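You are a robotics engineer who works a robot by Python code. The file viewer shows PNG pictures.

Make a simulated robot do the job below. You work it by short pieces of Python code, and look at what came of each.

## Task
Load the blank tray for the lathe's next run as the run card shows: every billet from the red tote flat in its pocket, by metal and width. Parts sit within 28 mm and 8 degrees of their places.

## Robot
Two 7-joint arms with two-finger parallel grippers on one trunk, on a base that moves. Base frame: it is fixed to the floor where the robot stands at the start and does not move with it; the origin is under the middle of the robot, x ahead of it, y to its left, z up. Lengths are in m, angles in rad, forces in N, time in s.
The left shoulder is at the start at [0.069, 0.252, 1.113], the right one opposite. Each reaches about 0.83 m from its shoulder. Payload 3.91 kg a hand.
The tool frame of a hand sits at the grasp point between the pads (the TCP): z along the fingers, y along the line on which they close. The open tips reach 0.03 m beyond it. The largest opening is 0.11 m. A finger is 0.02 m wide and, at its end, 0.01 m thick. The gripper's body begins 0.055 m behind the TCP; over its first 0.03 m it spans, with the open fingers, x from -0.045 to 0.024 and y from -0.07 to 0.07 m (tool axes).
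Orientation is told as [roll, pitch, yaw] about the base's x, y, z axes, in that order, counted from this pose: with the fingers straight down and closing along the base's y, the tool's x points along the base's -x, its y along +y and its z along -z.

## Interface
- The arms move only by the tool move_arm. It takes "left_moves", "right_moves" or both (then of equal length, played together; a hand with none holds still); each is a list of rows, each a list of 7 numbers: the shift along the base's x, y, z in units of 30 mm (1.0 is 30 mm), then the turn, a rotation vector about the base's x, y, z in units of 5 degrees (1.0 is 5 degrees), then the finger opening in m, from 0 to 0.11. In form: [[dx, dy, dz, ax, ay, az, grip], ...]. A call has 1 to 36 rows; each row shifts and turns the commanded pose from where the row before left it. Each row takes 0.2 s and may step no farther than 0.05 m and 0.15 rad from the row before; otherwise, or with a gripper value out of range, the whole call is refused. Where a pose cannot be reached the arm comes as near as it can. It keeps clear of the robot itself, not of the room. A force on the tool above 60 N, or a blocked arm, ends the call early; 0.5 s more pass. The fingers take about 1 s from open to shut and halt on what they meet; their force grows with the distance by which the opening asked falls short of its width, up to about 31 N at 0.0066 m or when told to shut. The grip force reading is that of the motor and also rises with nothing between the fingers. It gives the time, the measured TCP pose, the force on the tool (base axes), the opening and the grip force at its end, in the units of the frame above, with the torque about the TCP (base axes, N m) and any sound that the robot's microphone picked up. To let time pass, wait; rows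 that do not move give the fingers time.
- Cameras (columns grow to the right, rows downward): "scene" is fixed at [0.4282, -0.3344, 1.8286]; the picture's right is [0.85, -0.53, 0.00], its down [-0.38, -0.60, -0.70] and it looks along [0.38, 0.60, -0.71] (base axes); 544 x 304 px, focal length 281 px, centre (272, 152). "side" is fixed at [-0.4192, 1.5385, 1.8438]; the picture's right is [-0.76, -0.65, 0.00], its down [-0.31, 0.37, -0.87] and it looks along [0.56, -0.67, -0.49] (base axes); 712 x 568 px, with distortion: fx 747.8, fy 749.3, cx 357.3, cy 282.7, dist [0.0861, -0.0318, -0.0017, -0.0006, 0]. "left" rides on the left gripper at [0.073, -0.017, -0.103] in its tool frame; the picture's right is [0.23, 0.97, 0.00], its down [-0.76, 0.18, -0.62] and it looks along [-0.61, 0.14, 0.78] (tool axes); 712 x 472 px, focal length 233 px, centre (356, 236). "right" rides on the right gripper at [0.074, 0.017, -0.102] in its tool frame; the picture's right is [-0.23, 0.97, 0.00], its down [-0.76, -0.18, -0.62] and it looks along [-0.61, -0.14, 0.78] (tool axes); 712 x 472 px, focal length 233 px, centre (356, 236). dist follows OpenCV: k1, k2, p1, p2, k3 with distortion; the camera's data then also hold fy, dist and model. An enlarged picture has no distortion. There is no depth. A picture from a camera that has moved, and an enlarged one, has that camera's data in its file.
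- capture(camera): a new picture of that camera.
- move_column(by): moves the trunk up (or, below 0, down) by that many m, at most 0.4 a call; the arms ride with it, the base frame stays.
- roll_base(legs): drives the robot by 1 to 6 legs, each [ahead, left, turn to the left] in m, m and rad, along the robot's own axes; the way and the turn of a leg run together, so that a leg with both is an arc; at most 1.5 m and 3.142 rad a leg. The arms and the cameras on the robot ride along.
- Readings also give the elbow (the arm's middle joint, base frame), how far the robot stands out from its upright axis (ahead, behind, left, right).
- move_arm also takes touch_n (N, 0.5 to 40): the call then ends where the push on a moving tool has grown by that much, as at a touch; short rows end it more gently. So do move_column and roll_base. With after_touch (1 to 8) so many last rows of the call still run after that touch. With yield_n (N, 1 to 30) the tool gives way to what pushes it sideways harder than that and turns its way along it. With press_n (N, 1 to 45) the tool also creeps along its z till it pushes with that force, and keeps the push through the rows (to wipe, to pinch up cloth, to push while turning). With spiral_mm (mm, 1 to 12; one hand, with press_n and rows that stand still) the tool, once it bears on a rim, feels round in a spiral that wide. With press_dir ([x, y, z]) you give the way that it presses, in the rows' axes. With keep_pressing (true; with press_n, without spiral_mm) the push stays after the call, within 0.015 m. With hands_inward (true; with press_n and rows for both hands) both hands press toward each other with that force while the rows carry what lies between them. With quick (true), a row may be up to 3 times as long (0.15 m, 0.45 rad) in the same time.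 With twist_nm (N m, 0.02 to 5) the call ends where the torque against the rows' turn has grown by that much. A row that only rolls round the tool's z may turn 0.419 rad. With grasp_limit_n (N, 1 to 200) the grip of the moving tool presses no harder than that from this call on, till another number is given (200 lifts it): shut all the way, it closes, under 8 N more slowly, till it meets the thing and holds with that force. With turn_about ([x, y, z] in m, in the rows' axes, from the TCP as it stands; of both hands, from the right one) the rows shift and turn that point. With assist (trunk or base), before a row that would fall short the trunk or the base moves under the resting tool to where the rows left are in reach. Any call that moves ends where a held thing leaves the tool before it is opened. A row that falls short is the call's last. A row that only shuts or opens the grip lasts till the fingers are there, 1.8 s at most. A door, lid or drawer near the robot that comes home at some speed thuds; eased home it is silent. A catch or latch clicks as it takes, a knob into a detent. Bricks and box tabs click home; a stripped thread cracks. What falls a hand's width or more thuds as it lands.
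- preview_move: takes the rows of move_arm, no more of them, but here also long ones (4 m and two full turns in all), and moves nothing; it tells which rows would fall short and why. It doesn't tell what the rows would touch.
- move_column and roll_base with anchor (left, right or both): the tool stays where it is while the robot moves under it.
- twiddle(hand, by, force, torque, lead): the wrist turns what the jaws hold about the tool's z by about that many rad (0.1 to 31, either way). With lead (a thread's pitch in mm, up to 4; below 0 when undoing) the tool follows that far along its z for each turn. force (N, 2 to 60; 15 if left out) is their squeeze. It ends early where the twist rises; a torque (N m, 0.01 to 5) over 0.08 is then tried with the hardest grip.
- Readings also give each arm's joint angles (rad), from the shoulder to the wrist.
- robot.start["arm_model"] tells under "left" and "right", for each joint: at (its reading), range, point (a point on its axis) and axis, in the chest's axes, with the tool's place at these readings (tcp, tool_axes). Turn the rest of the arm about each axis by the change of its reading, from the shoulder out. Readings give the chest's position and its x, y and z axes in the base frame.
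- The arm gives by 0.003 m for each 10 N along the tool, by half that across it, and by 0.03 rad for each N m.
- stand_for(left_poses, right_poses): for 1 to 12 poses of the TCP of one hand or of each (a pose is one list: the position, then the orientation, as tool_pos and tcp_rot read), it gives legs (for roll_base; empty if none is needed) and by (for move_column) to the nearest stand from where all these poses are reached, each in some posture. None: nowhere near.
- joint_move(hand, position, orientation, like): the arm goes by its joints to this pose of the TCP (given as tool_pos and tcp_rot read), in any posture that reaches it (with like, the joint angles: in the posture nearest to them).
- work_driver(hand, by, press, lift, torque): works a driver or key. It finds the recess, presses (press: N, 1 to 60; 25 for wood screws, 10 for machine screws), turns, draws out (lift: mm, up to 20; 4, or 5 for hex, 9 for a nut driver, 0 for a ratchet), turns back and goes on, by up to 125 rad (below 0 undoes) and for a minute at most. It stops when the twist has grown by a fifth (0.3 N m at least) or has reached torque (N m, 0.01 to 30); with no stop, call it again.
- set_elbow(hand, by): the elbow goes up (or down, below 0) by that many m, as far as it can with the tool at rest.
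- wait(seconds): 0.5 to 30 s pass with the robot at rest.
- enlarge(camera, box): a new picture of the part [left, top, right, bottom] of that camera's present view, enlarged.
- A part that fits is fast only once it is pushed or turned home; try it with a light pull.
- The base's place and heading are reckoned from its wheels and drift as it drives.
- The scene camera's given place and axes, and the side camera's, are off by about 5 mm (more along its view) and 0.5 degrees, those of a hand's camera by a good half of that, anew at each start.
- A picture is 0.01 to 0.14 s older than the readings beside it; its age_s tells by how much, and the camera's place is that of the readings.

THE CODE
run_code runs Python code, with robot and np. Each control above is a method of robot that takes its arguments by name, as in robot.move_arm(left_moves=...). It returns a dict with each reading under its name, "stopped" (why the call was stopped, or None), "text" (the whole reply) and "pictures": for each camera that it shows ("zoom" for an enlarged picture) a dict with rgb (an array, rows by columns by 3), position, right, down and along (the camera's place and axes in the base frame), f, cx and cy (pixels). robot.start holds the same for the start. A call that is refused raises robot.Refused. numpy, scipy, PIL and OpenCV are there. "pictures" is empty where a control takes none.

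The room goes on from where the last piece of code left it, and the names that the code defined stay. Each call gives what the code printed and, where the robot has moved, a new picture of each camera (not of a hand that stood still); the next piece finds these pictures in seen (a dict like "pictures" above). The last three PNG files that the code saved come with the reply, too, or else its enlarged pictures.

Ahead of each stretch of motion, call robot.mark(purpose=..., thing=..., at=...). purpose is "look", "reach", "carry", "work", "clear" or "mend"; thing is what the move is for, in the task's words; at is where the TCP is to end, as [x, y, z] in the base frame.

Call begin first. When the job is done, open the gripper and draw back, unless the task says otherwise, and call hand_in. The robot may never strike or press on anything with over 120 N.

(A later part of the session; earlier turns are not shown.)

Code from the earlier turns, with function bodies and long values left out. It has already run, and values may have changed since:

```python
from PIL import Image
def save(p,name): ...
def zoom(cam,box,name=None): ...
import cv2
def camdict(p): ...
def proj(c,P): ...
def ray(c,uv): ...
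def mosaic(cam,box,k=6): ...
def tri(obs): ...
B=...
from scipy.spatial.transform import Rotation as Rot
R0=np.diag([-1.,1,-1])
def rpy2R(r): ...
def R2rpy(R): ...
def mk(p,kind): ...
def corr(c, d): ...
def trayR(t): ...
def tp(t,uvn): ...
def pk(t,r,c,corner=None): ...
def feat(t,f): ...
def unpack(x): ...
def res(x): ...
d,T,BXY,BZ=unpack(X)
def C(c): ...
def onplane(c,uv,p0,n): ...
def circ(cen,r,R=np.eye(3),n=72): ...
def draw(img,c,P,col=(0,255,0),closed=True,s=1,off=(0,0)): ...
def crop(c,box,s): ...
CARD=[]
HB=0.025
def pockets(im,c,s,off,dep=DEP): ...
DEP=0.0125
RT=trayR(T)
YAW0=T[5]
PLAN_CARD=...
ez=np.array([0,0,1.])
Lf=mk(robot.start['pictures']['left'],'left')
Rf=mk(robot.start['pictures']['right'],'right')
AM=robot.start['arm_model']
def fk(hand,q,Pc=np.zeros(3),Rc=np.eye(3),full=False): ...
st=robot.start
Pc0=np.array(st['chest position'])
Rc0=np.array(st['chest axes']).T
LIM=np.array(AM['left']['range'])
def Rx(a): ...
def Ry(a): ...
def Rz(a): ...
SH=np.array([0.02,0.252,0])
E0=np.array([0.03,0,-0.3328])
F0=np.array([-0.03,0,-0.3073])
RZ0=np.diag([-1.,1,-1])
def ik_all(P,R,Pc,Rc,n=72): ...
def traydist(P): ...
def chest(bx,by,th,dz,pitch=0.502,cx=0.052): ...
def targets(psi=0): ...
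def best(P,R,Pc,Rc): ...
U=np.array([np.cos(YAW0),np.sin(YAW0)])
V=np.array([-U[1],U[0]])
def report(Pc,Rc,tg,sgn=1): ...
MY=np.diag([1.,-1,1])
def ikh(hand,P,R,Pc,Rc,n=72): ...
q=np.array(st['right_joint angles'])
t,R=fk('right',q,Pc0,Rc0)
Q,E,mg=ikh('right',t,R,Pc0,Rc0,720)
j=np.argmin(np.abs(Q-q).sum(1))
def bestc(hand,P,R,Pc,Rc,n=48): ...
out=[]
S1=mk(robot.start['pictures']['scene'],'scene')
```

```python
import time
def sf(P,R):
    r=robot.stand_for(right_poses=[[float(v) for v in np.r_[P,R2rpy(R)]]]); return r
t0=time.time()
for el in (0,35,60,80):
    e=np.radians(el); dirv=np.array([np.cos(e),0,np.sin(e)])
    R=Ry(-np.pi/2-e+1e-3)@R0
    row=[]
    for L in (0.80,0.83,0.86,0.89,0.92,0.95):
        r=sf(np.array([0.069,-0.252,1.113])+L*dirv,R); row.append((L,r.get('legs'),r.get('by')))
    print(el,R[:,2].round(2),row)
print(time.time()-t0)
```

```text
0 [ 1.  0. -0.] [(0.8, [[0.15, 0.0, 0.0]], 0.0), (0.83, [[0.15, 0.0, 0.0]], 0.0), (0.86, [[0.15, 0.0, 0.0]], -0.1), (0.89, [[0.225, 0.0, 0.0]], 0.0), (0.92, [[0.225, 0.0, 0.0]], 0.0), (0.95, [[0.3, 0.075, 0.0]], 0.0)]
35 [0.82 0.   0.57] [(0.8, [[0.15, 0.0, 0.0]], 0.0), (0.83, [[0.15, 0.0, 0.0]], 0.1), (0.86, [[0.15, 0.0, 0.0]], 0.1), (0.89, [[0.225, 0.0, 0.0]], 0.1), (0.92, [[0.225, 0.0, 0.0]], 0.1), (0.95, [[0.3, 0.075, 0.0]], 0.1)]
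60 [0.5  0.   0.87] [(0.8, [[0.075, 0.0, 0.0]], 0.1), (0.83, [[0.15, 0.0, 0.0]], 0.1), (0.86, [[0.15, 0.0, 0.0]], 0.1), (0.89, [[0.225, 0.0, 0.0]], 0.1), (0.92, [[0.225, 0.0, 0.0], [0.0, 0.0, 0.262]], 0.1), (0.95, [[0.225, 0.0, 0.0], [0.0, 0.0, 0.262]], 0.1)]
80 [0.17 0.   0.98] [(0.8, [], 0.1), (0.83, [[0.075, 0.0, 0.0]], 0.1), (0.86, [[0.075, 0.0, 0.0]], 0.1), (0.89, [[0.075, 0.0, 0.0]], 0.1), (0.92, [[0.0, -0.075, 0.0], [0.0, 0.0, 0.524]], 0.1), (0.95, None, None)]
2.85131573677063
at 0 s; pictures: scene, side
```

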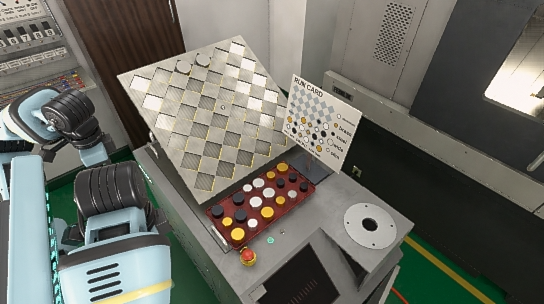

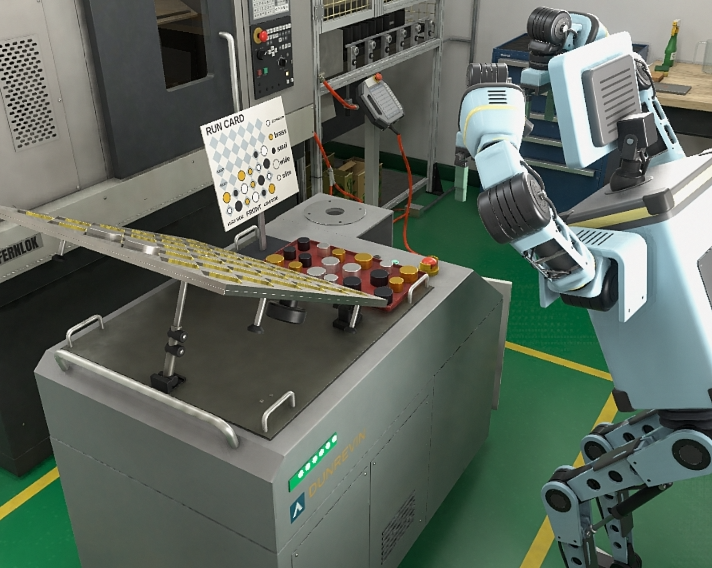

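```python
def row_between(P0,Ra,P1,Rb,g):
    return [float(v) for v in np.r_[(P1-P0)/0.03,Rot.from_matrix(Rb@Ra.T).as_rotvec()/np.radians(5),g]]
Pr=np.array(st['right_tool_pos']); Rr=rpy2R(st['right_tcp_rot'])
S_=np.array([0.069,-0.252,1.113])
for el in (0,30,60,85):
    e=np.radians(el); dirv=np.array([np.cos(e),0,np.sin(e)])
    R=Ry(-np.pi/2-e)@R0
    for L in (0.82,0.845,0.87,0.90,0.93,0.96):
        r=robot.preview_move(right_moves=[row_between(Pr,Rr,S_+L*dirv,R,0.1)]); print(el,L,r['text'][:260])
```

```text
0 0.82 right hand would fall short: row 1 (row 1: joint 5 at its end (1 is at the shoulder); short by 0.029 m and 0.07 rad; another posture of the arm reaches the last pose; with assist the robot looks for a place from which the rows are in reach)
0 0.845 right hand would fall short: row 1 (row 1: the arm is stretched; short by 0.014 m and 0.017 rad; no clear posture reaches the last pose from here; it does with the base 0.1 m ahead and 0.0 to the left; with assist the robot looks for a place from which the row
0 0.87 right hand would fall short: row 1 (row 1: the arm is stretched; short by 0.044 m and 0.105 rad; no clear posture reaches the last pose from here; it does with the base 0.1 m ahead and 0.0 to the left; with assist the robot looks for a place from which the row
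0 0.9 right hand would fall short: row 1 (row 1: the arm is stretched; short by 0.083 m and 0.192 rad; no clear posture reaches the last pose from here; it does with the base 0.2 m ahead and 0.0 to the left; with assist the robot looks for a place from which the row
0 0.93 right hand would fall short: row 1 (row 1: the arm is stretched; short by 0.124 m and 0.279 rad; no clear posture reaches the last pose from here; it does with the base 0.2 m ahead and 0.0 to the left; with assist the robot looks for a place from which the row
0 0.96 right hand would fall short: row 1 (row 1: the arm is stretched; short by 0.168 m and 0.349 rad; no clear posture reaches the last pose from here; it does with the base 0.2 m ahead and 0.0 to the left; with assist the robot looks for a place from which the row
30 0.82 right hand would fall short: row 1 (row 1: joint 5 at its end (1 is at the shoulder); short by 0.021 m and 0.087 rad; another posture of the arm reaches the last pose; with assist the robot looks for a place from which the rows are in reach)
30 0.845 right hand would fall short: row 1 (row 1: the arm is stretched; short by 0.014 m and 0.052 rad; the last pose is in reach with the trunk moved by 0.05 m; with assist the robot looks for a place from which the rows are in reach)
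30 0.87 right hand would fall short: row 1 (row 1: the arm is stretched; short by 0.045 m and 0.175 rad; no clear posture reaches the last pose from here; it does with the base 0.1 m ahead and 0.0 to the left; with assist the robot looks for a place from which the row
30 0.9 right hand would fall short: row 1 (row 1: the arm is stretched; short by 0.088 m and 0.314 rad; no clear posture reaches the last pose from here; it does with the base 0.2 m ahead and 0.0 to the left; with assist the robot looks for a place from which the row
30 0.93 right hand would fall short: row 1 (row 1: the arm is stretched; short by 0.135 m and 0.471 rad; no clear posture reaches the last pose from here; it does with the base 0.2 m ahead and 0.0 to the left; with assist the robot looks for a place from which the row
30 0.96 right hand would fall short: row 1 (row 1: joint 1, 6 at its end (1 is at the shoulder); short by 0.604 m and 1.972 rad; no clear posture reaches the last pose from here; it does with the base 0.3 m ahead and 0.0 to the left; with assist the robot looks for a 
60 0.82 right hand would fall short: row 1 (row 1: joint 1, 6 at its end (1 is at the shoulder); short by 0.55 m and 2.601 rad; another posture of the arm reaches the last pose; with assist the robot looks for a place from which the rows are in reach)
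60 0.845 right hand would fall short: row 1 (row 1: joint 1, 6 at its end (1 is at the shoulder); short by 0.572 m and 2.601 rad; the last pose is in reach with the trunk moved by 0.1 m; with assist the robot looks for a place from which the rows are in reach)
60 0.87 right hand would fall short: row 1 (row 1: joint 1, 6 at its end (1 is at the shoulder); short by 0.594 m and 2.601 rad; the last pose is in reach with the trunk moved by 0.05 m; with assist the robot looks for a place from which the rows are in reach)
60 0.9 right hand would fall short: row 1 (row 1: joint 1, 6 at its end (1 is at the shoulder); short by 0.621 m and 2.601 rad; the last pose is in reach with the trunk moved by 0.1 m; with assist the robot looks for a place from which the rows are in reach)
60 0.93 right hand would fall short: row 1 (row 1: joint 1, 6 at its end (1 is at the shoulder); short by 0.649 m and 2.618 rad; no clear posture reaches the last pose from here; with assist the robot looks for a place from which the rows are in reach)
60 0.96 right hand would fall short: row 1 (row 1: joint 1, 6 at its end (1 is at the shoulder); short by 0.676 m and 2.601 rad; no clear posture reaches the last pose from here; with assist the robot looks for a place from which the rows are in reach)
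85 0.82 right hand would fall short: row 1 (row 1: joint 1, 6 at its end (1 is at the shoulder); short by 0.675 m and 3.037 rad; the last pose is in reach with the trunk moved by 0.05 m; with assist the robot looks for a place from which the rows are in reach)
85 0.845 right hand would fall short: row 1 (row 1: joint 1, 6 at its end (1 is at the shoulder); short by 0.696 m and 3.037 rad; the last pose is in reach with the trunk moved by 0.1 m; with assist the robot looks for a place from which the rows are in reach)
85 0.87 right hand would fall short: row 1 (row 1: joint 1, 6 at its end (1 is at the shoulder); short by 0.718 m and 3.037 rad; the last pose is in reach with the trunk moved by 0.1 m; with assist the robot looks for a place from which the rows are in reach)
85 0.9 right hand would fall short: row 1 (row 1: joint 1, 6 at its end (1 is at the shoulder); short by 0.744 m and 3.037 rad; the last pose is in reach with the trunk moved by 0.1 m; with assist the robot looks for a place from which the rows are in reach)
85 0.93 right hand would fall short: row 1 (row 1: joint 1, 6 at its end (1 is at the shoulder); short by 0.771 m and 3.054 rad; no clear posture reaches the last pose from here; with assist the robot looks for a place from which the rows are in reach)
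85 0.96 right hand would fall short: row 1 (row 1: joint 1, 6 at its end (1 is at the shoulder); short by 0.798 m and 3.037 rad; no clear posture reaches the last pose from here; with assist the robot looks for a place from which the rows are in reach)
at 0 s; pictures: scene, side
```

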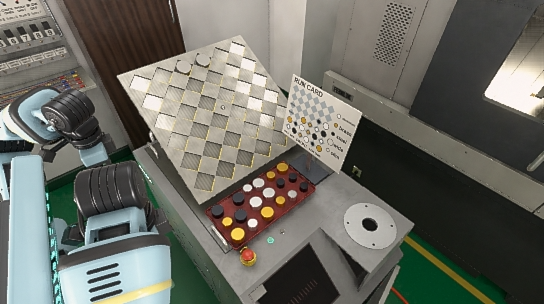

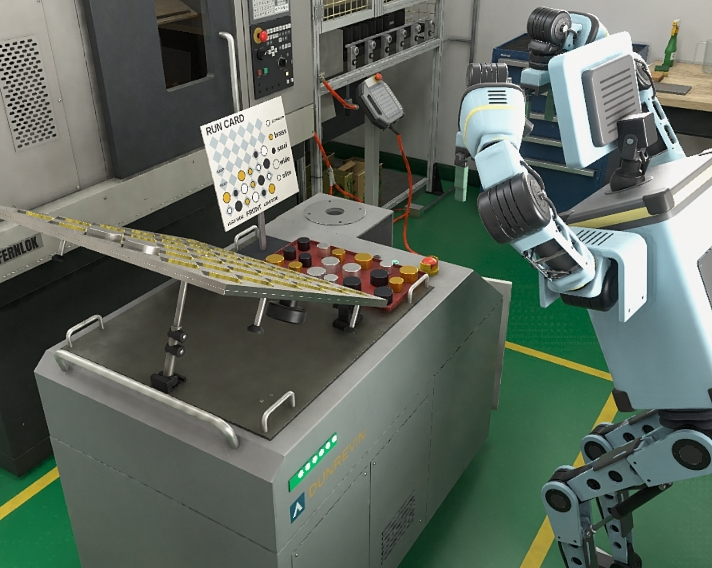

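```python
def outer(hand,P,R,Pc,Rc,E):
    S=Pc+Rc@(SH*[1,1 if hand=='left' else -1,1]); W=P-0.19*R[:,2]; n=np.cross([0,0,1.],W-S); n/=np.linalg.norm(n)
    if hand=='right': n=-n
    a=(W-S)/np.linalg.norm(W-S); up=np.cross(a,n); up*=np.sign(up[2])
    return np.degrees(np.arctan2((E-S)@up,(E-S)@n))   # 0 = straight out, +90 = up
def bestc(hand,P,R,Pc,Rc,n=72):
    Q,E,mg=ikh(hand,P,R,Pc,Rc,n)
    if len(Q)==0: return -9,None,None,None
    m=np.minimum(Q-LIM[:,0],LIM[:,1]-Q)[:,:6].min(1); sw=outer(hand,P,R,Pc,Rc,E)
    ok=(Q[:,5]>0)&(np.abs(sw)<80)&(Q[:,1]<np.pi/2)
    sc=np.where(ok,np.minimum(np.minimum(m,1.5-Q[:,1]),(traydist(E)-0.09)*5),-8); j=np.argmax(sc); return sc[j],Q[j],E[j],sw[j]
out=[]
for dz in (0.06,0.11):
  for th in np.radians([-5,8.5,20,30]):
    for u in (0.22,0.25,0.28,0.31):
      for v in (0.42,0.46,0.50,0.54,0.58,0.62):
        bx,by=u*U+v*V; Pc,Rc=chest(bx,by,th,dz,0.502-0.4*dz,0.052-0.2*dz)
        sc=[bestc('right',P,R,Pc,Rc)[0] for n,P,R in targets()]
        out.append((min(sc),dz,np.degrees(th),u,v,np.round(sc,2)))
out.sort(key=lambda o:-o[0])
for o in out[:16]: print(np.round(o[:5],2),o[5])
for o in out[:3]:
    dz,th,u,v=o[1:5]; bx,by=u*U+v*V; Pc,Rc=chest(bx,by,np.radians(th),dz,0.502-0.4*dz,0.052-0.2*dz); print(o[:5],bx,by)
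    for n,P,R in targets():
        sc,q,e,sw=bestc('right',P,R,Pc,Rc); print(n,round(sc,2),q.round(2),e.round(2),round(sw))
```

```text
[ 0.15  0.11 20.    0.22  0.46] [0.65 0.21 0.15 0.29 0.44 0.38 0.45 0.2  0.78 0.77 0.49]
[ 0.14  0.11 20.    0.22  0.42] [0.66 0.49 0.14 0.23 0.31 0.22 0.54 0.19 0.79 0.7  0.37]
[0.13 0.11 8.5  0.31 0.58] [0.68 0.32 0.13 0.36 0.56 0.55 0.14 0.19 0.73 0.78 0.59]
[0.13 0.11 8.5  0.28 0.5 ] [0.68 0.36 0.13 0.27 0.34 0.29 0.36 0.18 0.76 0.71 0.4 ]
[ 0.13  0.11 30.    0.22  0.54] [0.48 0.36 0.13 0.41 0.63 0.65 0.15 0.19 0.44 0.59 0.57]
[ 0.12  0.11 20.    0.25  0.54] [0.67 0.34 0.12 0.38 0.65 0.65 0.21 0.18 0.6  0.76 0.61]
[0.11 0.11 8.5  0.28 0.46] [0.68 0.57 0.11 0.24 0.22 0.15 0.45 0.16 0.8  0.6  0.29]
[ 0.11  0.06 20.    0.22  0.5 ] [0.6  0.33 0.11 0.31 0.52 0.49 0.39 0.18 0.69 0.68 0.52]
[0.09 0.06 8.5  0.28 0.54] [0.61 0.39 0.09 0.26 0.43 0.4  0.32 0.17 0.69 0.68 0.46]
[ 0.08  0.11 20.    0.25  0.5 ] [0.68 0.61 0.08 0.29 0.55 0.54 0.27 0.13 0.65 0.77 0.58]
[ 0.08  0.06 20.    0.22  0.46] [0.61 0.57 0.08 0.23 0.42 0.35 0.47 0.15 0.74 0.7  0.45]
[0.07 0.11 8.5  0.31 0.54] [0.7  0.63 0.07 0.32 0.46 0.44 0.2  0.13 0.77 0.77 0.49]
[ 0.07  0.06 20.    0.22  0.42] [0.62 0.6  0.07 0.16 0.29 0.18 0.56 0.14 0.75 0.7  0.34]
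[ 0.07  0.11 30.    0.22  0.5 ] [0.52 0.47 0.07 0.31 0.67 0.65 0.21 0.13 0.48 0.69 0.58]
[ 0.06  0.06 30.    0.22  0.54] [0.42 0.41 0.06 0.35 0.58 0.55 0.18 0.14 0.38 0.6  0.49]
[0.06 0.06 8.5  0.31 0.58] [0.62 0.6  0.06 0.29 0.51 0.53 0.17 0.14 0.69 0.68 0.52]
(np.float64(0.14997135063258593), 0.11, np.float64(20.0), 0.22, 0.46) 0.14954384401835705 0.48747988544781345
b0 0.65 [ 1.97  0.57 -1.86  0.68 -1.35  1.33 -2.85] [0.61 0.22 1.2 ] 16
b3 0.21 [ 1.75  0.52 -0.49  0.25 -2.53  1.53  2.95] [0.61 0.22 1.17] -55
b13 0.15 [ 0.56  1.07 -0.22  2.36 -2.01  1.85 -2.13] [0.42 0.01 1.06] -24
b17 0.29 [-0.18  1.16  0.55  2.22 -1.91  1.67 -2.54] [ 0.34 -0.04  1.11] -13
(0, 0) 0.44 [ 2.46  0.04 -1.57  1.44 -1.16  1.13 -1.52] [0.56 0.39 1.36] 16
(1, 0) 0.38 [ 2.38 -0.03 -1.56  1.05 -1.13  1.25 -1.84] [0.56 0.41 1.34] 10
(0, 2) 0.45 [ 1.82  0.48 -1.08  2.07 -1.63  1.5  -1.41] [0.61 0.25 1.17] -22
(0, 5) 0.2 [ 0.6   0.81 -0.    2.31 -1.75  1.77 -2.17] [0.42 0.06 1.  ] -43
(3, 5) 0.78 [ 2.01  0.69 -1.78  0.88 -0.94  1.23 -2.9 ] [0.6  0.18 1.21] 11
(2, 2) 0.77 [ 2.16  0.41 -1.55  1.28 -1.22  1.24 -2.1 ] [0.61 0.27 1.27] 0
up00 0.49 [ 2.45  0.09 -1.42  1.45 -1.2   1.28 -1.5 ] [0.57 0.37 1.36] 8
(np.float64(0.14347601164929769), 0.11, np.float64(20.0), 0.22, 0.42) 0.15546006041067623 0.44791982498780836
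b0 0.66 [ 1.98  0.51 -1.88  0.69 -1.34  1.33 -2.78] [0.62 0.2  1.2 ] 17
b3 0.49 [ 1.78  0.64 -1.24  0.53 -1.82  1.49 -3.07] [0.61 0.16 1.16] -13
b13 0.14 [ 0.79  1.04 -0.5   2.37 -2.01  1.85 -1.98] [ 0.46 -0.01  1.06] -24
b17 0.23 [ 0.05  1.13  0.33  2.28 -1.95  1.75 -2.42] [ 0.37 -0.07  1.09] -18
(0, 0) 0.31 [ 2.44 -0.09 -1.55  1.27 -1.18  1.16 -1.55] [0.55 0.39 1.36] 15
(1, 0) 0.22 [ 2.38 -0.19 -1.59  0.82 -1.08  1.27 -1.92] [0.54 0.42 1.33] 12
(0, 2) 0.54 [ 1.93  0.4  -1.21  1.97 -1.62  1.4  -1.38] [0.62 0.24 1.2 ] -15
(0, 5) 0.19 [ 0.7   0.71 -0.13  2.32 -1.84  1.81 -2.08] [0.44 0.06 0.98] -48
(3, 5) 0.79 [ 1.97  0.64 -1.7   0.89 -1.02  1.22 -2.81] [0.61 0.16 1.2 ] 7
(2, 2) 0.7 [ 2.17  0.3  -1.56  1.17 -1.22  1.23 -2.09] [0.61 0.27 1.27] 2
up00 0.37 [ 2.53 -0.03 -1.54  1.29 -1.08  1.21 -1.58] [0.55 0.36 1.38] 17
(np.float64(0.1311190187967659), 0.11, np.float64(8.5), 0.31, 0.58) 0.22080533087641085 0.6194715537105465
b0 0.68 [ 1.98  0.67 -1.82  0.93 -1.43  1.32 -2.89] [0.61 0.24 1.2 ] 14
b3 0.32 [ 1.71  0.52 -0.51  0.35 -2.5   1.58  2.81] [0.61 0.27 1.15] -53
b13 0.13 [ 0.16  1.08  0.19  2.38 -2.    1.82 -2.51] [0.33 0.08 1.07] -22
b17 0.36 [-0.28  1.14  0.69  2.09 -1.89  1.65 -2.92] [0.29 0.06 1.12] -12
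(0, 0) 0.56 [ 2.38  0.15 -1.35  1.9  -1.27  1.21 -1.31] [0.62 0.4  1.34] 7
(1, 0) 0.55 [ 2.36  0.15 -1.43  1.6  -1.19  1.24 -1.64] [0.62 0.4  1.34] 6
(0, 2) 0.14 [ 1.49  0.39 -0.69  2.38 -1.6   1.87 -1.4 ] [0.6  0.31 1.08] -44
(0, 5) 0.19 [ 0.37  0.9   0.23  2.32 -1.58  1.8  -2.46] [0.36 0.12 1.02] -37
(3, 5) 0.73 [ 2.    0.76 -1.75  1.06 -0.98  1.28 -2.98] [0.59 0.21 1.21] 10
(2, 2) 0.78 [ 2.18  0.56 -1.55  1.65 -1.19  1.21 -2.08] [0.62 0.27 1.27] 1
up00 0.59 [ 2.36  0.19 -1.2   1.88 -1.23  1.37 -1.33] [0.62 0.39 1.34] 0
at 0 s; pictures: none, as the robot has not moved
```

```python
RAD={'wide':0.0243,'slim':0.0173}; GAP=0.006
def rectdist(p,cx,hx,hy):
    dd=np.maximum(np.abs(p-cx)-[hx,hy],0); return np.linalg.norm(dd)
def clear(i,psi,rem,BXY):
    Rm=Rz(YAW0+psi)[:2,:2]; w=RAD[B[i][1]]+GAP; best=0.05
    for j in rem:
        if j==i: continue
        p=Rm.T@(BXY[j]-BXY[i])
        for s in (-1,1): best=min(best,rectdist(p,np.array([0,s*(w+0.005)]),0.010,0.005)-RAD[B[j][1]])
    # tray's low edge against the thicker part of the finger
    edge=tp(T,[0,-T[9],0])[0][:2]@V; vb=BXY[i]@V
    ext=(w+0.017)*abs(np.cos(psi))+0.010*abs(np.sin(psi)); best=min(best,edge-vb-ext)
    return best
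psis=np.radians(np.arange(-135,-14,15))
print('   ',np.degrees(psis).round())
for i in range(18): print(i,B[i][:2],(BXY[i]@U).round(3),(BXY[i]@V).round(3),[int(round(1000*clear(i,p,range(18),BXY))) for p in psis])
print('card u,v',[(round(c[:2]@U,3),round(c[:2]@V,3),round(c[2],3)) for c in CARD])
g=mosaic('side',[500,30,590,130],k=6); g['kind']='side'; im=g['rgb'].copy()
def boxlines(im,c,P,R,lo,hi,col=(0,255,0),s=1,off=(0,0)):
    for z in (lo[2],hi[2]):
        draw(im,c,P+np.array([[lo[0],lo[1],z],[hi[0],lo[1],z],[hi[0],hi[1],z],[lo[0],hi[1],z]])@R.T,col,s=s,off=off)
boxlines(im,C(g),Pr,Rr,(-.045,-.07,-.085),(.024,.07,-.055))
for s_ in (-1,1): boxlines(im,C(g),Pr,Rr,(-.01,s_*.055,0),(.01,s_*.065,.03),(255,0,0))
Image.fromarray(cv2.resize(im,None,fx=2,fy=2)).save('a.png')
Pl=np.array(st['left_tool_pos']); Rl=rpy2R(st['left_tcp_rot'])
g2=mosaic('scene',[20,80,140,200],k=6); g2['kind']='scene'; im=g2['rgb'].copy()
boxlines(im,C(g2),Pl,Rl,(-.045,-.07,-.085),(.024,.07,-.055))
for s_ in (-1,1): boxlines(im,C(g2),Pl,Rl,(-.01,s_*.055,0),(.01,s_*.065,.03),(255,0,0))
Image.fromarray(im).save('b.png')
im=cv2.resize(Rf['rgb'],None,fx=2,fy=2,interpolation=cv2.INTER_CUBIC)
for s_ in (-1,1): boxlines(im,C(Rf),Pr,Rr,(-.01,s_*.055,0),(.01,s_*.065,.03),(255,0,0),s=2)
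Image.fromarray(im).save('c.png')
```

```text
[-135. -120. -105.  -90.  -75.  -60.  -45.  -30.  -15.]
0 ('brass', 'wide') 0.933 0.189 [12, 12, 8, 9, 8, 12, 12, 6, 4]
1 ('brass', 'slim') 0.866 0.189 [8, 9, 8, 9, 8, 9, 15, 8, 3]
2 ('steel', 'slim') 0.932 0.123 [11, 8, 9, 8, 9, 14, 13, 8, 6]
3 ('steel', 'slim') 0.932 0.058 [21, 15, 13, 15, 13, 15, 21, 15, 14]
4 ('steel', 'slim') 0.873 0.134 [8, 8, 9, 8, 9, 14, 16, 8, 3]
5 ('alu', 'wide') 0.8 0.189 [3, -6, -6, -7, -4, 5, 11, 4, 0]
6 ('alu', 'slim') 0.749 0.197 [-2, -7, -6, -7, -7, -2, 0, 4, 2]
7 ('alu', 'wide') 0.8 0.123 [6, 4, 0, 2, 0, 5, 13, 4, 0]
8 ('alu', 'slim') 0.866 0.058 [9, 4, 5, 5, 5, 10, 18, 25, 25]
9 ('brass', 'slim') 0.811 0.066 [2, 4, 5, 5, 5, 10, 13, 5, 0]
10 ('steel', 'wide') 0.693 0.184 [7, 9, 2, -2, -1, -2, 4, 11, 9]
11 ('alu', 'wide') 0.733 0.123 [7, 4, 0, 2, 0, 5, 13, 5, 0]
12 ('brass', 'wide') 0.737 0.058 [10, 16, 12, 13, 12, 15, 14, 5, 0]
13 ('steel', 'wide') 0.6 0.189 [11, 20, 28, 29, 28, 20, 11, 6, 4]
14 ('steel', 'wide') 0.655 0.115 [6, -2, -3, -3, -1, 7, 14, 12, 3]
15 ('brass', 'slim') 0.6 0.123 [1, -3, -3, -3, -3, 2, 10, 8, 6]
16 ('alu', 'slim') 0.666 0.057 [3, 10, 8, 9, 8, 10, 14, 6, 0]
17 ('brass', 'wide') 0.599 0.058 [19, 12, 8, 9, 8, 12, 15, 10, 6]
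card u,v [(np.float64(1.06), np.float64(0.281), np.float64(1.281)), (np.float64(1.061), np.float64(-0.038), np.float64(1.281)), (np.float64(1.012), np.float64(-0.038), np.float64(1.017)), (np.float64(1.012), np.float64(0.283), np.float64(1.018))]
at 0 s; pictures: a.png, b.png, c.png
```

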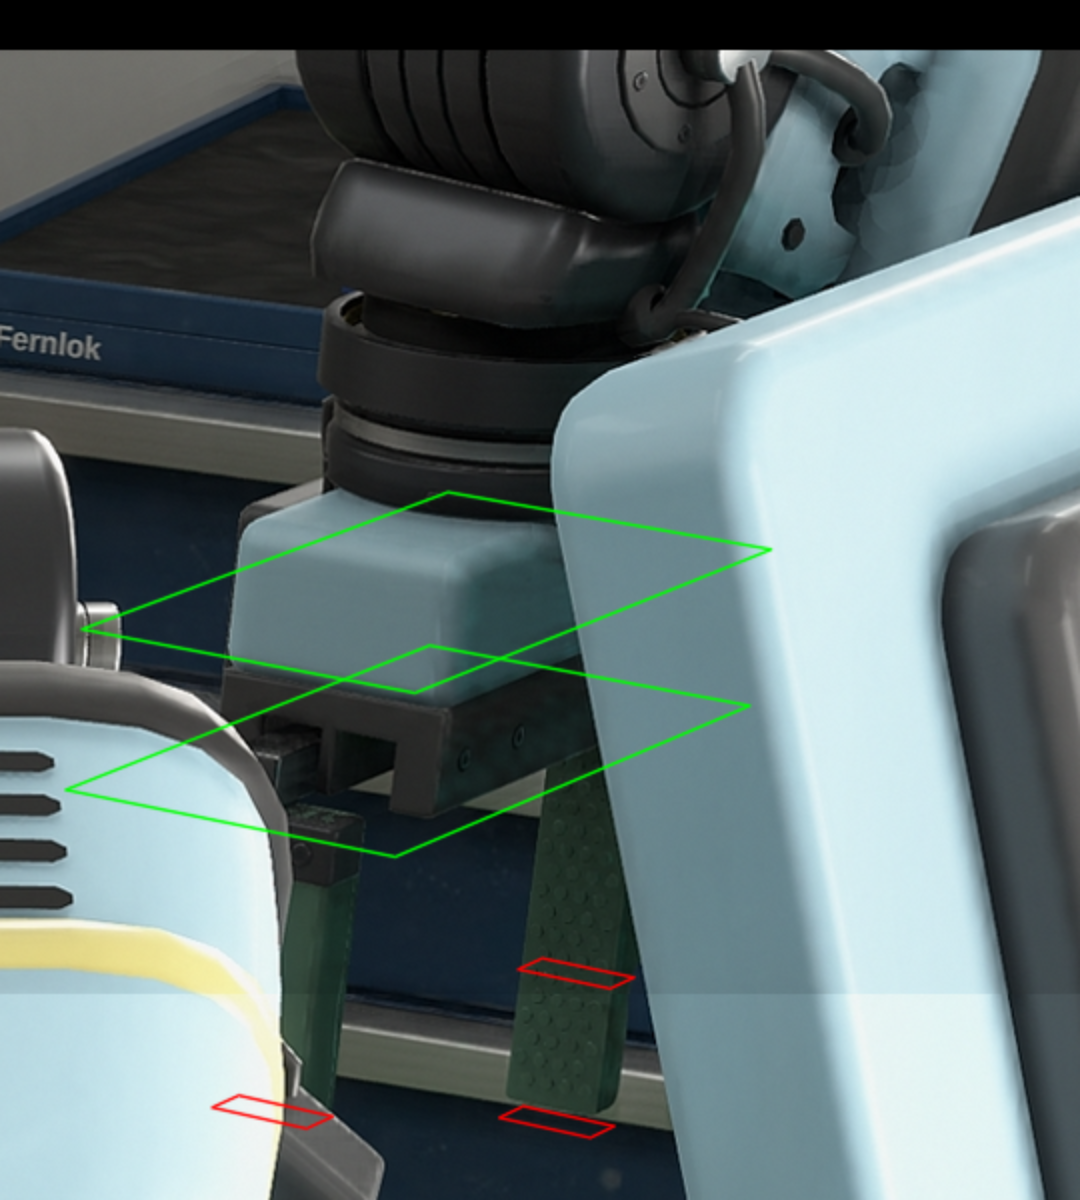

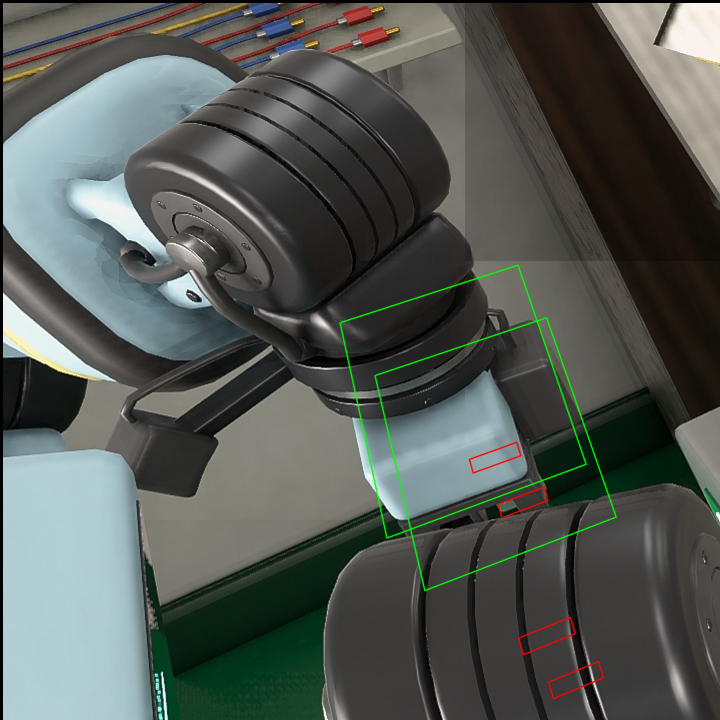

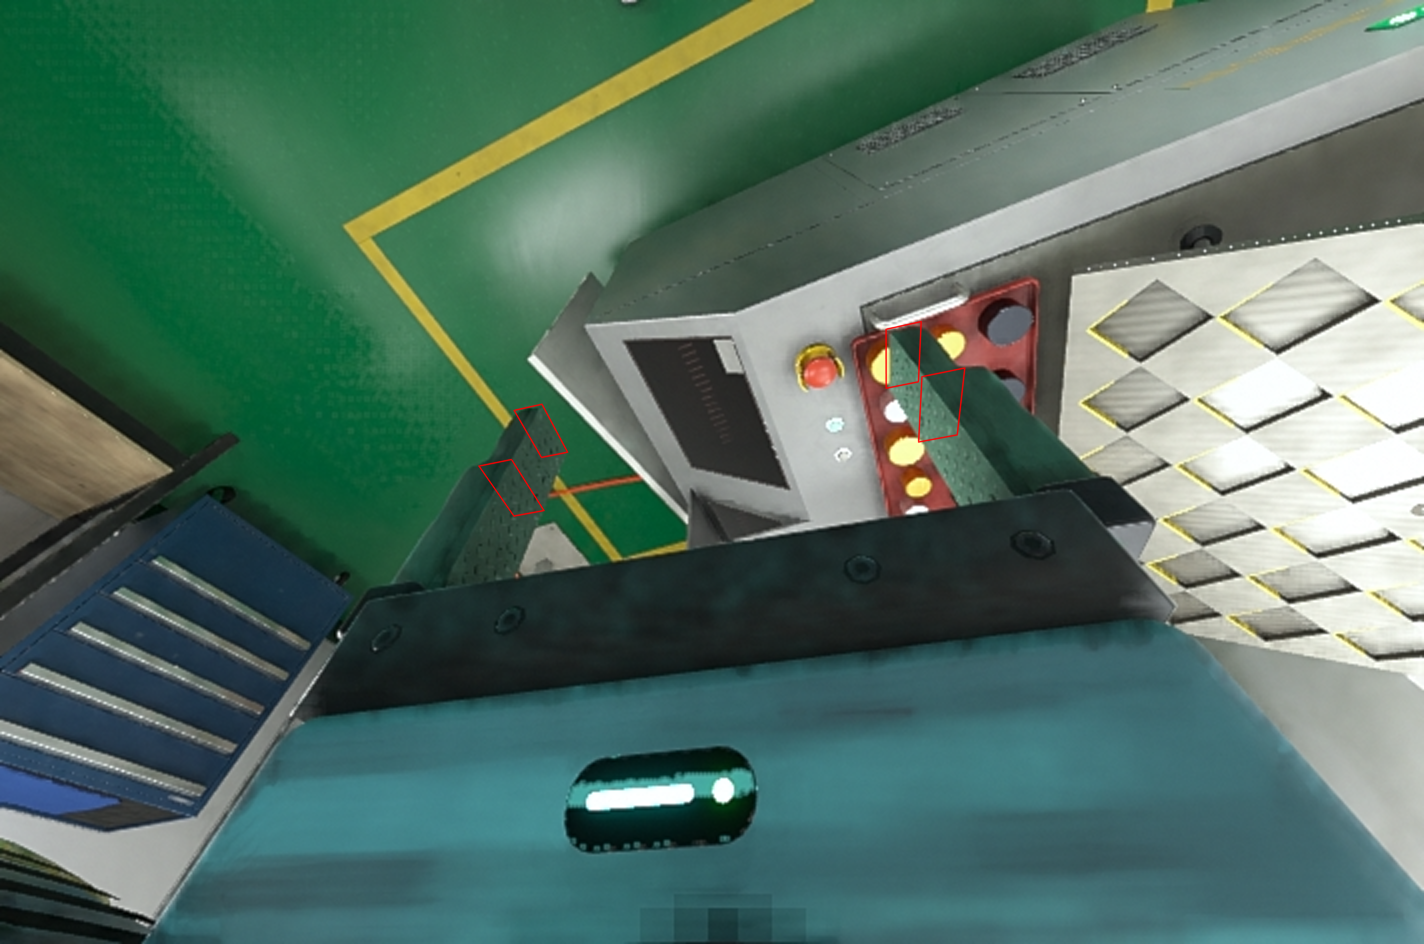

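```python
from scipy.special import comb
PSI=np.radians(-45)
SEQ=[(7,(3,5)),(3,(3,4)),(0,(2,2)),(1,(2,3)),(8,(2,4)),(10,(2,5)),(12,(1,0)),(2,(1,1)),(5,(1,2)),(9,(1,3)),(14,(1,4)),(6,(1,5)),(16,(0,0)),(13,(0,1)),(15,(0,2)),(11,(0,3)),(4,(0,4)),(17,(0,5))]
assert sorted(i for i,k in SEQ)==list(range(18)) and all(B[i][:2]==PLAN_CARD[k] for i,k in SEQ) and len({k for i,k in SEQ})==18
GD=0.010   # finger tips below the billet's top
def pick_pose(i,psi=PSI): return np.r_[BXY[i],BZ-GD+0.03],Rz(T[5]+psi)@R0
def seat_v(w,play=0.003): return -(T[7]-0.0007-np.sqrt(2)*(RAD[w]+play))
def place_pose(k,w,psi=PSI,dn=0.0):
    return tp(T,pk(T,*k)+[0,seat_v(w),-DEP+HB-GD+0.03+dn])[0],trayR(T)@Rz(psi)@R0
def curve(P0,Ra,a0,h0,P1,Rb,a1,h1,k0=0.04,k1=0.04,n=200):
    """straight out, smooth arc, straight in; the hand turns on the arc"""
    A=P0+a0*h0; Bq=P1+a1*h1; cp=np.array([A,A+a0*k0,Bq+a1*k1,Bq]); s=np.linspace(0,1,n)
    mid=sum(comb(3,j)*((1-s)**(3-j)*s**j)[:,None]*cp[j] for j in range(4))
    L=np.r_[0,np.cumsum(np.linalg.norm(np.diff(mid,axis=0),axis=1))]; f=L/L[-1]; f=0.5*f+0.5*(f*f*(3-2*f))
    pre=P0+np.linspace(0,1,40,endpoint=False)[:,None]*(A-P0) if h0>0 else np.zeros((0,3))
    post=Bq+np.linspace(0,1,41)[1:,None]*(P1-Bq) if h1>0 else np.zeros((0,3))
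    return np.vstack([pre,mid,post]),np.r_[np.zeros(len(pre)),f,np.ones(len(post))]
def timed(P,f,Ra,Rb,vmax=0.042,wmax=0.12,acc=0.011,dec=0.008,lat=0.012):
    rv=Rot.from_matrix(Rb@Ra.T).as_rotvec(); ang=np.linalg.norm(rv)
    ds=np.linalg.norm(np.diff(P,axis=0),axis=1)+1e-9; dth=np.diff(f)*ang+1e-12
    tg=np.diff(P,axis=0)/ds[:,None]; kap=np.r_[0,np.linalg.norm(np.diff(tg,axis=0),axis=1)/ds[1:]]
    v=np.minimum(np.minimum(vmax,wmax*ds/dth),np.maximum(np.sqrt(lat/(kap+1e-6)),0.012)); v=np.r_[0,v[1:],0]
    for j in range(1,len(v)): v[j]=min(v[j],np.sqrt(v[j-1]**2+2*acc*ds[j-1]))
    for j in range(len(v)-2,-1,-1): v[j]=min(v[j],np.sqrt(v[j+1]**2+2*dec*ds[j]))
    t=np.r_[0,np.cumsum(2*ds/(v[1:]+v[:-1]+1e-12))]; N=int(np.ceil(t[-1])); ts=np.linspace(0,t[-1],N+1)
    Ps=np.stack([np.interp(ts,t,P[:,j]) for j in range(3)],1); fs=np.interp(ts,t,f)
    return [(p,Rot.from_rotvec(rv*x).as_matrix()@Ra) for p,x in zip(Ps,fs)]
def to_rows(poses,g):
    g=np.broadcast_to(g,(len(poses)-1,))
    return [row_between(*poses[j],*poses[j+1],g[j]) for j in range(len(poses)-1)]
def carry_path(A,Bp):
    n=trayR(T)[:,2]; D=np.linalg.norm(Bp[0]-A[0])
    return timed(*curve(A[0],A[1],ez,0.038,Bp[0],Bp[1],n,0.028,k0=0.04+0.10*D,k1=0.025+0.06*D),A[1],Bp[1])
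def reach_path(A,Bp,h1=0.030):
    n=trayR(T)[:,2]; D=np.linalg.norm(Bp[0]-A[0])
    return timed(*curve(A[0],A[1],n,0.018,Bp[0],Bp[1],ez,h1,k0=0.025+0.06*D,k1=0.035+0.10*D),A[1],Bp[1])
def emulate(bx,by,th,dz,items):
    # the same poses as seen from the present stand
    Pc,Rc=chest(bx,by,th,dz,0.502-0.4*dz,0.052-0.2*dz); M=Rc0@Rc.T
    cv=lambda P,R:(Pc0+M@(P-Pc),M@R)
    poses=[(Pr,Rr)]; names=[]
    for i,k in items:
        A=pick_pose(i); Bp=place_pose(k,B[i][1]); n=RT[:,2]
        for nm,(P,R) in (('over%d'%i,(A[0]+0.07*ez,A[1])),('pick%d'%i,A),('up%d'%i,(A[0]+0.07*ez,A[1])),('over%s'%(k,),(Bp[0]+0.05*n,Bp[1])),('put%s'%(k,),Bp),('off%s'%(k,),(Bp[0]+0.05*n,Bp[1]))):
            poses.append(cv(P,R)); names.append(nm)
    r=robot.preview_move(right_moves=to_rows(poses,0.06)); return r['text'],names
for (th,u,v) in [(20,0.22,0.45),(15,0.24,0.46)]:
    bx,by=u*U+v*V; print('stand',th,bx,by)
    for j in range(0,18,2):
        try:
            txt,names=emulate(bx,by,np.radians(th),0.11,SEQ[j:j+3] if j<16 else SEQ[15:]); print(j,txt[:330])
        except Exception as e: print(j,'ERR',str(e)[:200])
```

```text
stand 20 0.15102289811643685 0.47758987033281214
0 every row is in reach
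2 every row is in reach
4 every row is in reach
6 ERR row 17 goes too far
8 every row is in reach
10 every row is in reach
12 every row is in reach
14 every row is in reach
16 every row is in reach
stand 15 0.16932387424835957 0.49043799364397306
0 every row is in reach
2 every row is in reach
4 every row is in reach
6 ERR row 17 goes too far
8 every row is in reach
10 every row is in reach
12 every row is in reach
14 every row is in reach
16 every row is in reach
at 0 s; pictures: scene, side
```

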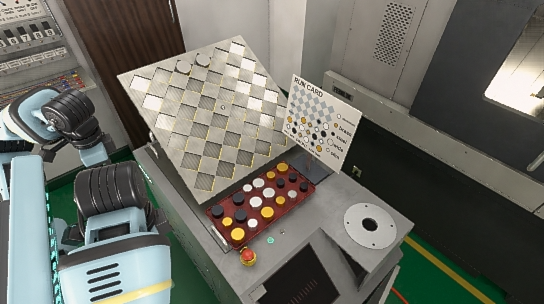

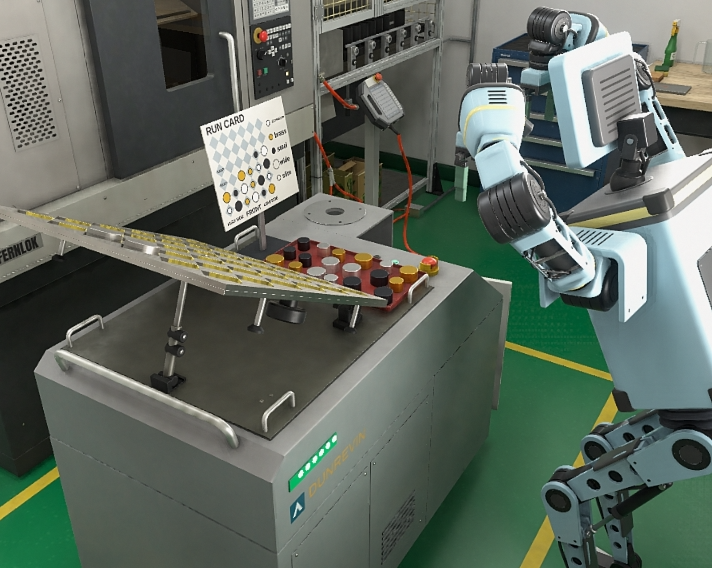

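```python
import re
def test(th,u,v,dz):
    bx,by=u*U+v*V; bad=[]
    for j in range(0,18,2):
        txt,names=emulate(bx,by,np.radians(th),dz,SEQ[j:j+2])
        if 'every row' not in txt:
            m=re.search(r'\(row (\d+): ([^;(]*)',txt); bad.append((names[int(m.group(1))-1],m.group(2)) if m else txt[:80])
    return bad
t0=time.time()
for th,u,v,dz in [(20,0.22,0.45,0.11),(20,0.19,0.45,0.11),(20,0.25,0.45,0.11),(20,0.22,0.41,0.11),(20,0.22,0.49,0.11),(20,0.22,0.45,0.0),(20,0.205,0.44,0.11),(20,0.235,0.46,0.11)]:
    print(th,u,v,dz,test(th,u,v,dz))
print(time.time()-t0)
ql=np.array(st['left_joint angles'])
for P in ([0.15,0.45,0.80],[0.10,0.45,0.70],[0.18,0.42,0.9]):
  for yaw in (0,0.6,-0.6):
    P=np.array(P); R=Rz(yaw)@R0
    Q,E,mg=ik_all(P,R,Pc0,Rc0,120); ok=mg>0.15
    if ok.any():
        Qo=Q[ok]; j=np.argmin(np.abs(Qo-ql).max(1)+0.3*np.abs(Qo-ql).sum(1)); print(P,yaw,Qo[j].round(2),E[ok][j].round(2))
    print('   ',robot.preview_move(left_moves=[row_between(Pl,Rl,P,R,0.11)])['text'][:150])
```

```text
20 0.22 0.45 0.11 []
20 0.19 0.45 0.11 [('over3', 'the arm is stretched'), ('over0', 'the arm is stretched'), ('over2', 'the arm is stretched')]
20 0.25 0.45 0.11 []
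20 0.22 0.41 0.11 [('over(1, 0)', "the arm would meet the robot's body")]
20 0.22 0.49 0.11 [('over3', 'the arm is stretched')]
20 0.22 0.45 0.0 [('put(1, 0)', "the arm would meet the robot's body")]
20 0.205 0.44 0.11 [('over3', 'the arm is stretched')]
20 0.235 0.46 0.11 []
9.975930213928223
    left hand would fall short: row 1 (row 1: joint 4, 6 at its end (1 is at the shoulder); short by 0.303 m and 0.0 rad; the last pose is in reach with t
    left hand would fall short: row 1 (row 1: joint 4, 6 at its end (1 is at the shoulder); short by 0.303 m and 0.349 rad; the last pose is in reach with
    left hand would fall short: row 1 (row 1: joint 4, 6 at its end (1 is at the shoulder); short by 0.303 m and 0.349 rad; the last pose is in reach with
[0.1  0.45 0.7 ] 0 [ 1.22  1.87 -2.05  2.36 -2.69  0.61 -2.09] [0.01 0.58 1.16]
    left hand would fall short: row 1 (row 1: joint 4 at its end (1 is at the shoulder); short by 0.423 m and 0.0 rad; another posture of the arm reaches 
[0.1  0.45 0.7 ] 0.6 [-0.9   0.71  0.57  2.36 -2.36  1.11 -2.35] [-0.16  0.48  1.05]
    left hand would fall short: row 1 (row 1: joint 4 at its end (1 is at the shoulder); short by 0.423 m and 0.384 rad; another posture of the arm reache
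[0.1  0.45 0.7 ] -0.6 [ 1.22  1.87 -2.05  2.36 -2.69  0.61 -2.69] [0.01 0.58 1.16]
    left hand would fall short: row 1 (row 1: joint 4 at its end (1 is at the shoulder); short by 0.423 m and 0.384 rad; another posture of the arm reache
    left hand would fall short: row 1 (row 1: joint 4, 6 at its end (1 is at the shoulder); short by 0.198 m and 0.0 rad; the last pose is in reach with t
    left hand would fall short: row 1 (row 1: joint 4, 6 at its end (1 is at the shoulder); short by 0.198 m and 0.262 rad; the last pose is in reach with
    left hand would fall short: row 1 (row 1: joint 4, 6 at its end (1 is at the shoulder); short by 0.198 m and 0.279 rad; the last pose is in reach with
at 0 s; pictures: scene, side
```

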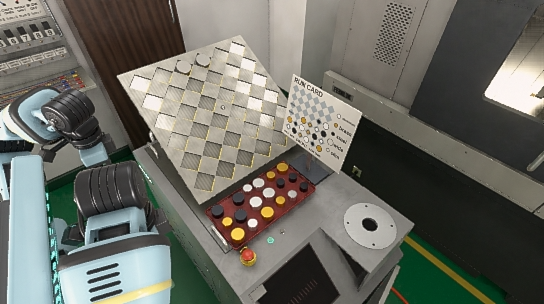

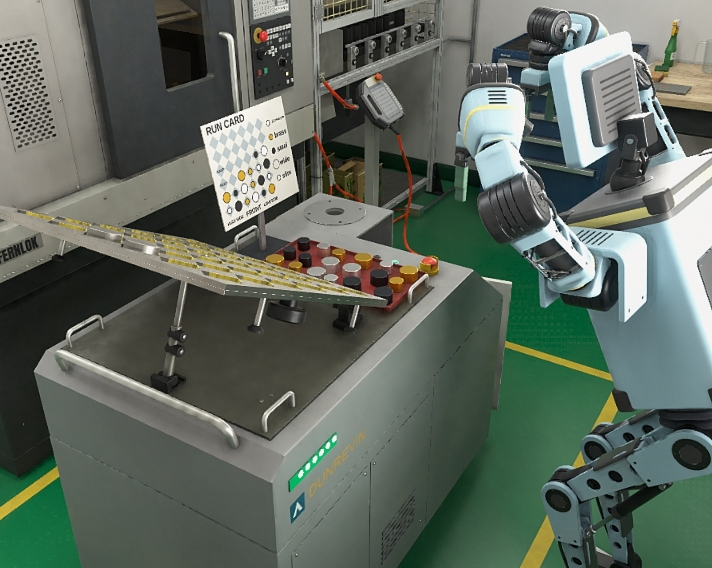

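```python
cands=[[-0.35,0.3,0.1,1.5,-0.65,-0.2,-2.27],[-0.3,0.5,0.3,1.9,-0.65,0.0,-2.27],[-0.2,0.4,0.3,1.7,-1.5,0.5,-2.27],[-0.4,0.45,0.4,1.9,-2.0,0.8,-2.27],[0.0,0.35,0.2,1.4,-1.5,0.4,-2.27]]
for qg in cands:
    qg=np.array(qg); t1,R1,pts,_=fk('left',qg,Pc0,Rc0,True)
    path=np.array([fk('left',ql+(qg-ql)*s,Pc0,Rc0)[0] for s in np.linspace(0,1,21)]); dv=(t1-path[0])/np.linalg.norm(t1-path[0])
    print(qg,t1.round(2),R1[:,2].round(2),'elbow',pts[3].round(2),'dev',np.linalg.norm(np.cross(path-path[0],dv),axis=1).max().round(2),'max x,y',path[:,:2].max(0).round(2))
```

```text
[-0.35  0.3   0.1   1.5  -0.65 -0.2  -2.27] [0.12 0.45 0.47] [ 0.51  0.27 -0.82] elbow [-0.15  0.35  0.88] dev 0.3 max x,y [0.49 0.56]
[-0.3   0.5   0.3   1.9  -0.65  0.   -2.27] [0.33 0.48 0.69] [ 0.93  0.09 -0.36] elbow [-0.12  0.42  0.89] dev 0.15 max x,y [0.47 0.49]
[-0.2   0.4   0.3   1.7  -1.5   0.5  -2.27] [0.3  0.42 0.6 ] [ 0.78 -0.24 -0.58] elbow [-0.1   0.39  0.86] dev 0.2 max x,y [0.46 0.5 ]
[-0.4   0.45  0.4   1.9  -2.    0.8  -2.27] [0.2  0.43 0.6 ] [ 0.44 -0.25 -0.86] elbow [-0.14  0.41  0.91] dev 0.2 max x,y [0.43 0.5 ]
[ 0.    0.35  0.2   1.4  -1.5   0.4  -2.27] [0.32 0.43 0.52] [ 0.76 -0.14 -0.63] elbow [-0.05  0.37  0.83] dev 0.25 max x,y [0.48 0.56]
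at 0 s; pictures: none, as the robot has not moved
```

```python
def bez(cp,n=200):
    cp=np.array(cp,float); m=len(cp)-1; s=np.linspace(0,1,n)
    return sum(comb(m,j)*((1-s)**(m-j)*s**j)[:,None]*cp[j] for j in range(m+1))
def arcf(P):
    L=np.r_[0,np.cumsum(np.linalg.norm(np.diff(P,axis=0),axis=1))]; return L/L[-1]
for mid,end,Re in [([0.28,0.72,1.0],[0.12,0.47,0.6],R0),([0.28,0.72,1.0],[0.2,0.47,0.62],Ry(-0.6)@R0),([0.3,0.72,1.0],[0.2,0.47,0.62],Rz(0.8)@Ry(-0.6)@R0),([0.25,0.8,1.1],[0.15,0.55,0.7],Rx(0.5)@R0),([0.25,0.8,1.1],[0.15,0.55,0.7],Rz(0.8)@Ry(-0.5)@R0)]:
    P=bez([Pl,mid,end]); ps=timed(P,arcf(P),Rl,Re,vmax=0.047); rows=to_rows(ps,0.11)
    print(len(rows),robot.preview_move(left_moves=rows)['text'][:250])
```

```text
23 left hand would fall short: row 12, 13, 14 (row 12: joint 7 at its end (1 is at the shoulder); short by 0.026 m and 0.0 rad; another posture of the arm reaches the last pose; with assist the robot looks for a place from which the rows are in reach)
23 left hand would fall short: row 11, 12, 13, 14, 15 (row 11: joint 7 at its end (1 is at the shoulder); short by 0.007 m and 0.0 rad; another posture of the arm reaches the last pose; with assist the robot looks for a place from which the rows are in 
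23 left hand would fall short: row 18, 19, 20, 21, 22, 23 (row 18: joint 3, 5 at its end (1 is at the shoulder); short by 0.028 m and 0.035 rad; another posture of the arm reaches the last pose; with assist the robot looks for a place from which the row
22 left hand would fall short: row 10, 11, 12, 13, 18, 19, 20, 21 (row 10: joint 6, 7 at its end (1 is at the shoulder); short by 0.019 m and 0.017 rad; another posture of the arm reaches the last pose; with assist the robot looks for a place from which
22 every row is in reach
at 0 s; pictures: scene, side
```

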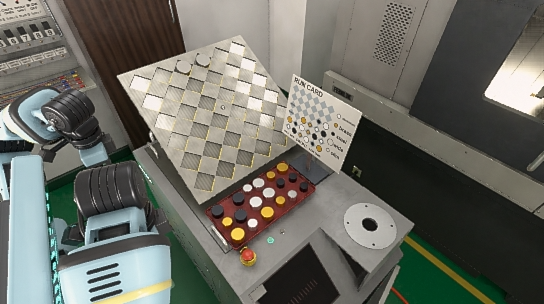

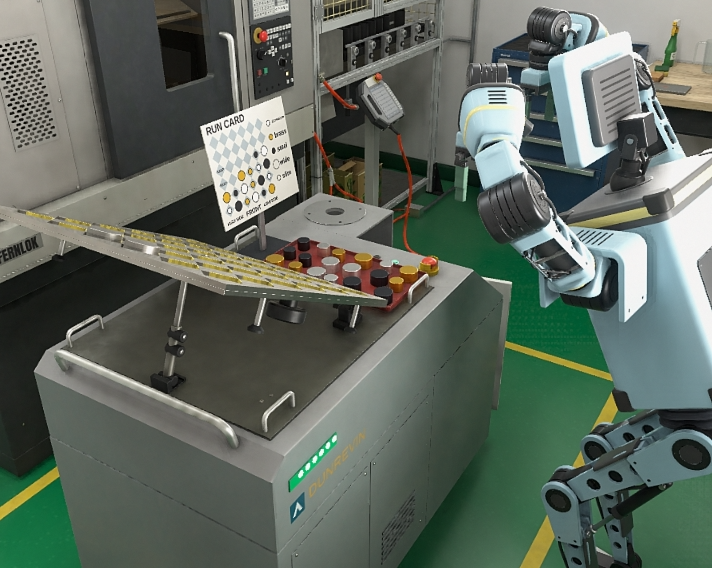

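```python
robot.mark(purpose='clear',thing='idle left hand, out of the way of the blank tray',at=[0.15,0.55,0.7])
r=robot.move_arm(left_moves=rows); print(r['text'])
if r['stopped'] is None:
    robot.mark(purpose='reach',thing='billets in the red tote and the blank tray',at=[float(Pr[0]),float(Pr[1]),float(Pr[2]+0.11)])
    r=robot.move_column(by=0.11); print(r['text'])
```

```text
t: 4.8
left_tool_pos: [0.1501, 0.5502, 0.6995]
left_tcp_rot: [0.002, -0.5, 0.795]
left_force: [-0.1, -0.7, 0.5]
left_torque: [0.0, 0.0, 0.01]
left_grip_width: 0.1101
left_finger_force: 0.1
left_joint angles: [2.288, 2.471, -2.562, 2.217, -2.831, 0.777, -1.983]
left_elbow: [-0.1728, 0.4711, 1.0357]
right_tool_pos: [0.3648, -0.025, 1.3327]
right_tcp_rot: [0.0, 0.0, 0.0]
right_force: [0.0, 0.4, 0.7]
right_torque: [0.03, -0.01, 0.0]
right_grip_width: 0.11
right_finger_force: 0.1
right_joint angles: [2.958, 0.175, -1.475, 1.253, -0.749, 2.007, -1.826]
right_elbow: [0.277, -0.2824, 1.3717]
left joints allow a turn about the tool's z of: [1.047, -5.061]
trunk travel left (down, up): [-0.377, 0.137]
robot x, y, heading: [-0.001, 0.0006, -0.003]
stands out: [0.409, 0.299, 0.612, 0.349]
chest position: [0.05, 0.0004, 1.1228]
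chest axes: [[0.877, 0.0, -0.4806], [0.0, 1.0, 0.0], [0.4806, 0.0, 0.877]]
t: 6.7
left_tool_pos: [0.1805, 0.5496, 0.8302]
left_tcp_rot: [-0.104, -0.581, 0.849]
left_force: [0.4, 0.0, 0.2]
left_torque: [-0.03, 0.02, 0.01]
left_grip_width: 0.1101
left_finger_force: 0.1
left_joint angles: [2.323, 2.559, -2.562, 2.192, -2.759, 0.881, -2.18]
left_elbow: [-0.1973, 0.45, 1.0792]
right_tool_pos: [0.3664, -0.0265, 1.4419]
right_tcp_rot: [0.0, 0.002, -0.002]
right_force: [0.8, -0.5, -0.2]
right_torque: [-0.01, -0.02, -0.02]
right_grip_width: 0.11
right_finger_force: 0.0
right_joint angles: [2.646, 0.14, -1.529, 1.15, -0.82, 2.005, -1.939]
right_elbow: [0.2491, -0.2692, 1.4813]
trunk travel left (down, up): [-0.487, 0.027]
robot x, y, heading: [-0.0009, 0.0006, -0.003]
stands out: [0.414, 0.28, 0.613, 0.337]
chest position: [0.0073, 0.0007, 1.2398]
chest axes: [[0.972, 0.0, -0.2349], [0.0, 1.0, 0.0], [0.2349, 0.0, 0.972]]
the left hand was carried 0.03 m aside
at 7 s; pictures: scene, right, left, side
```

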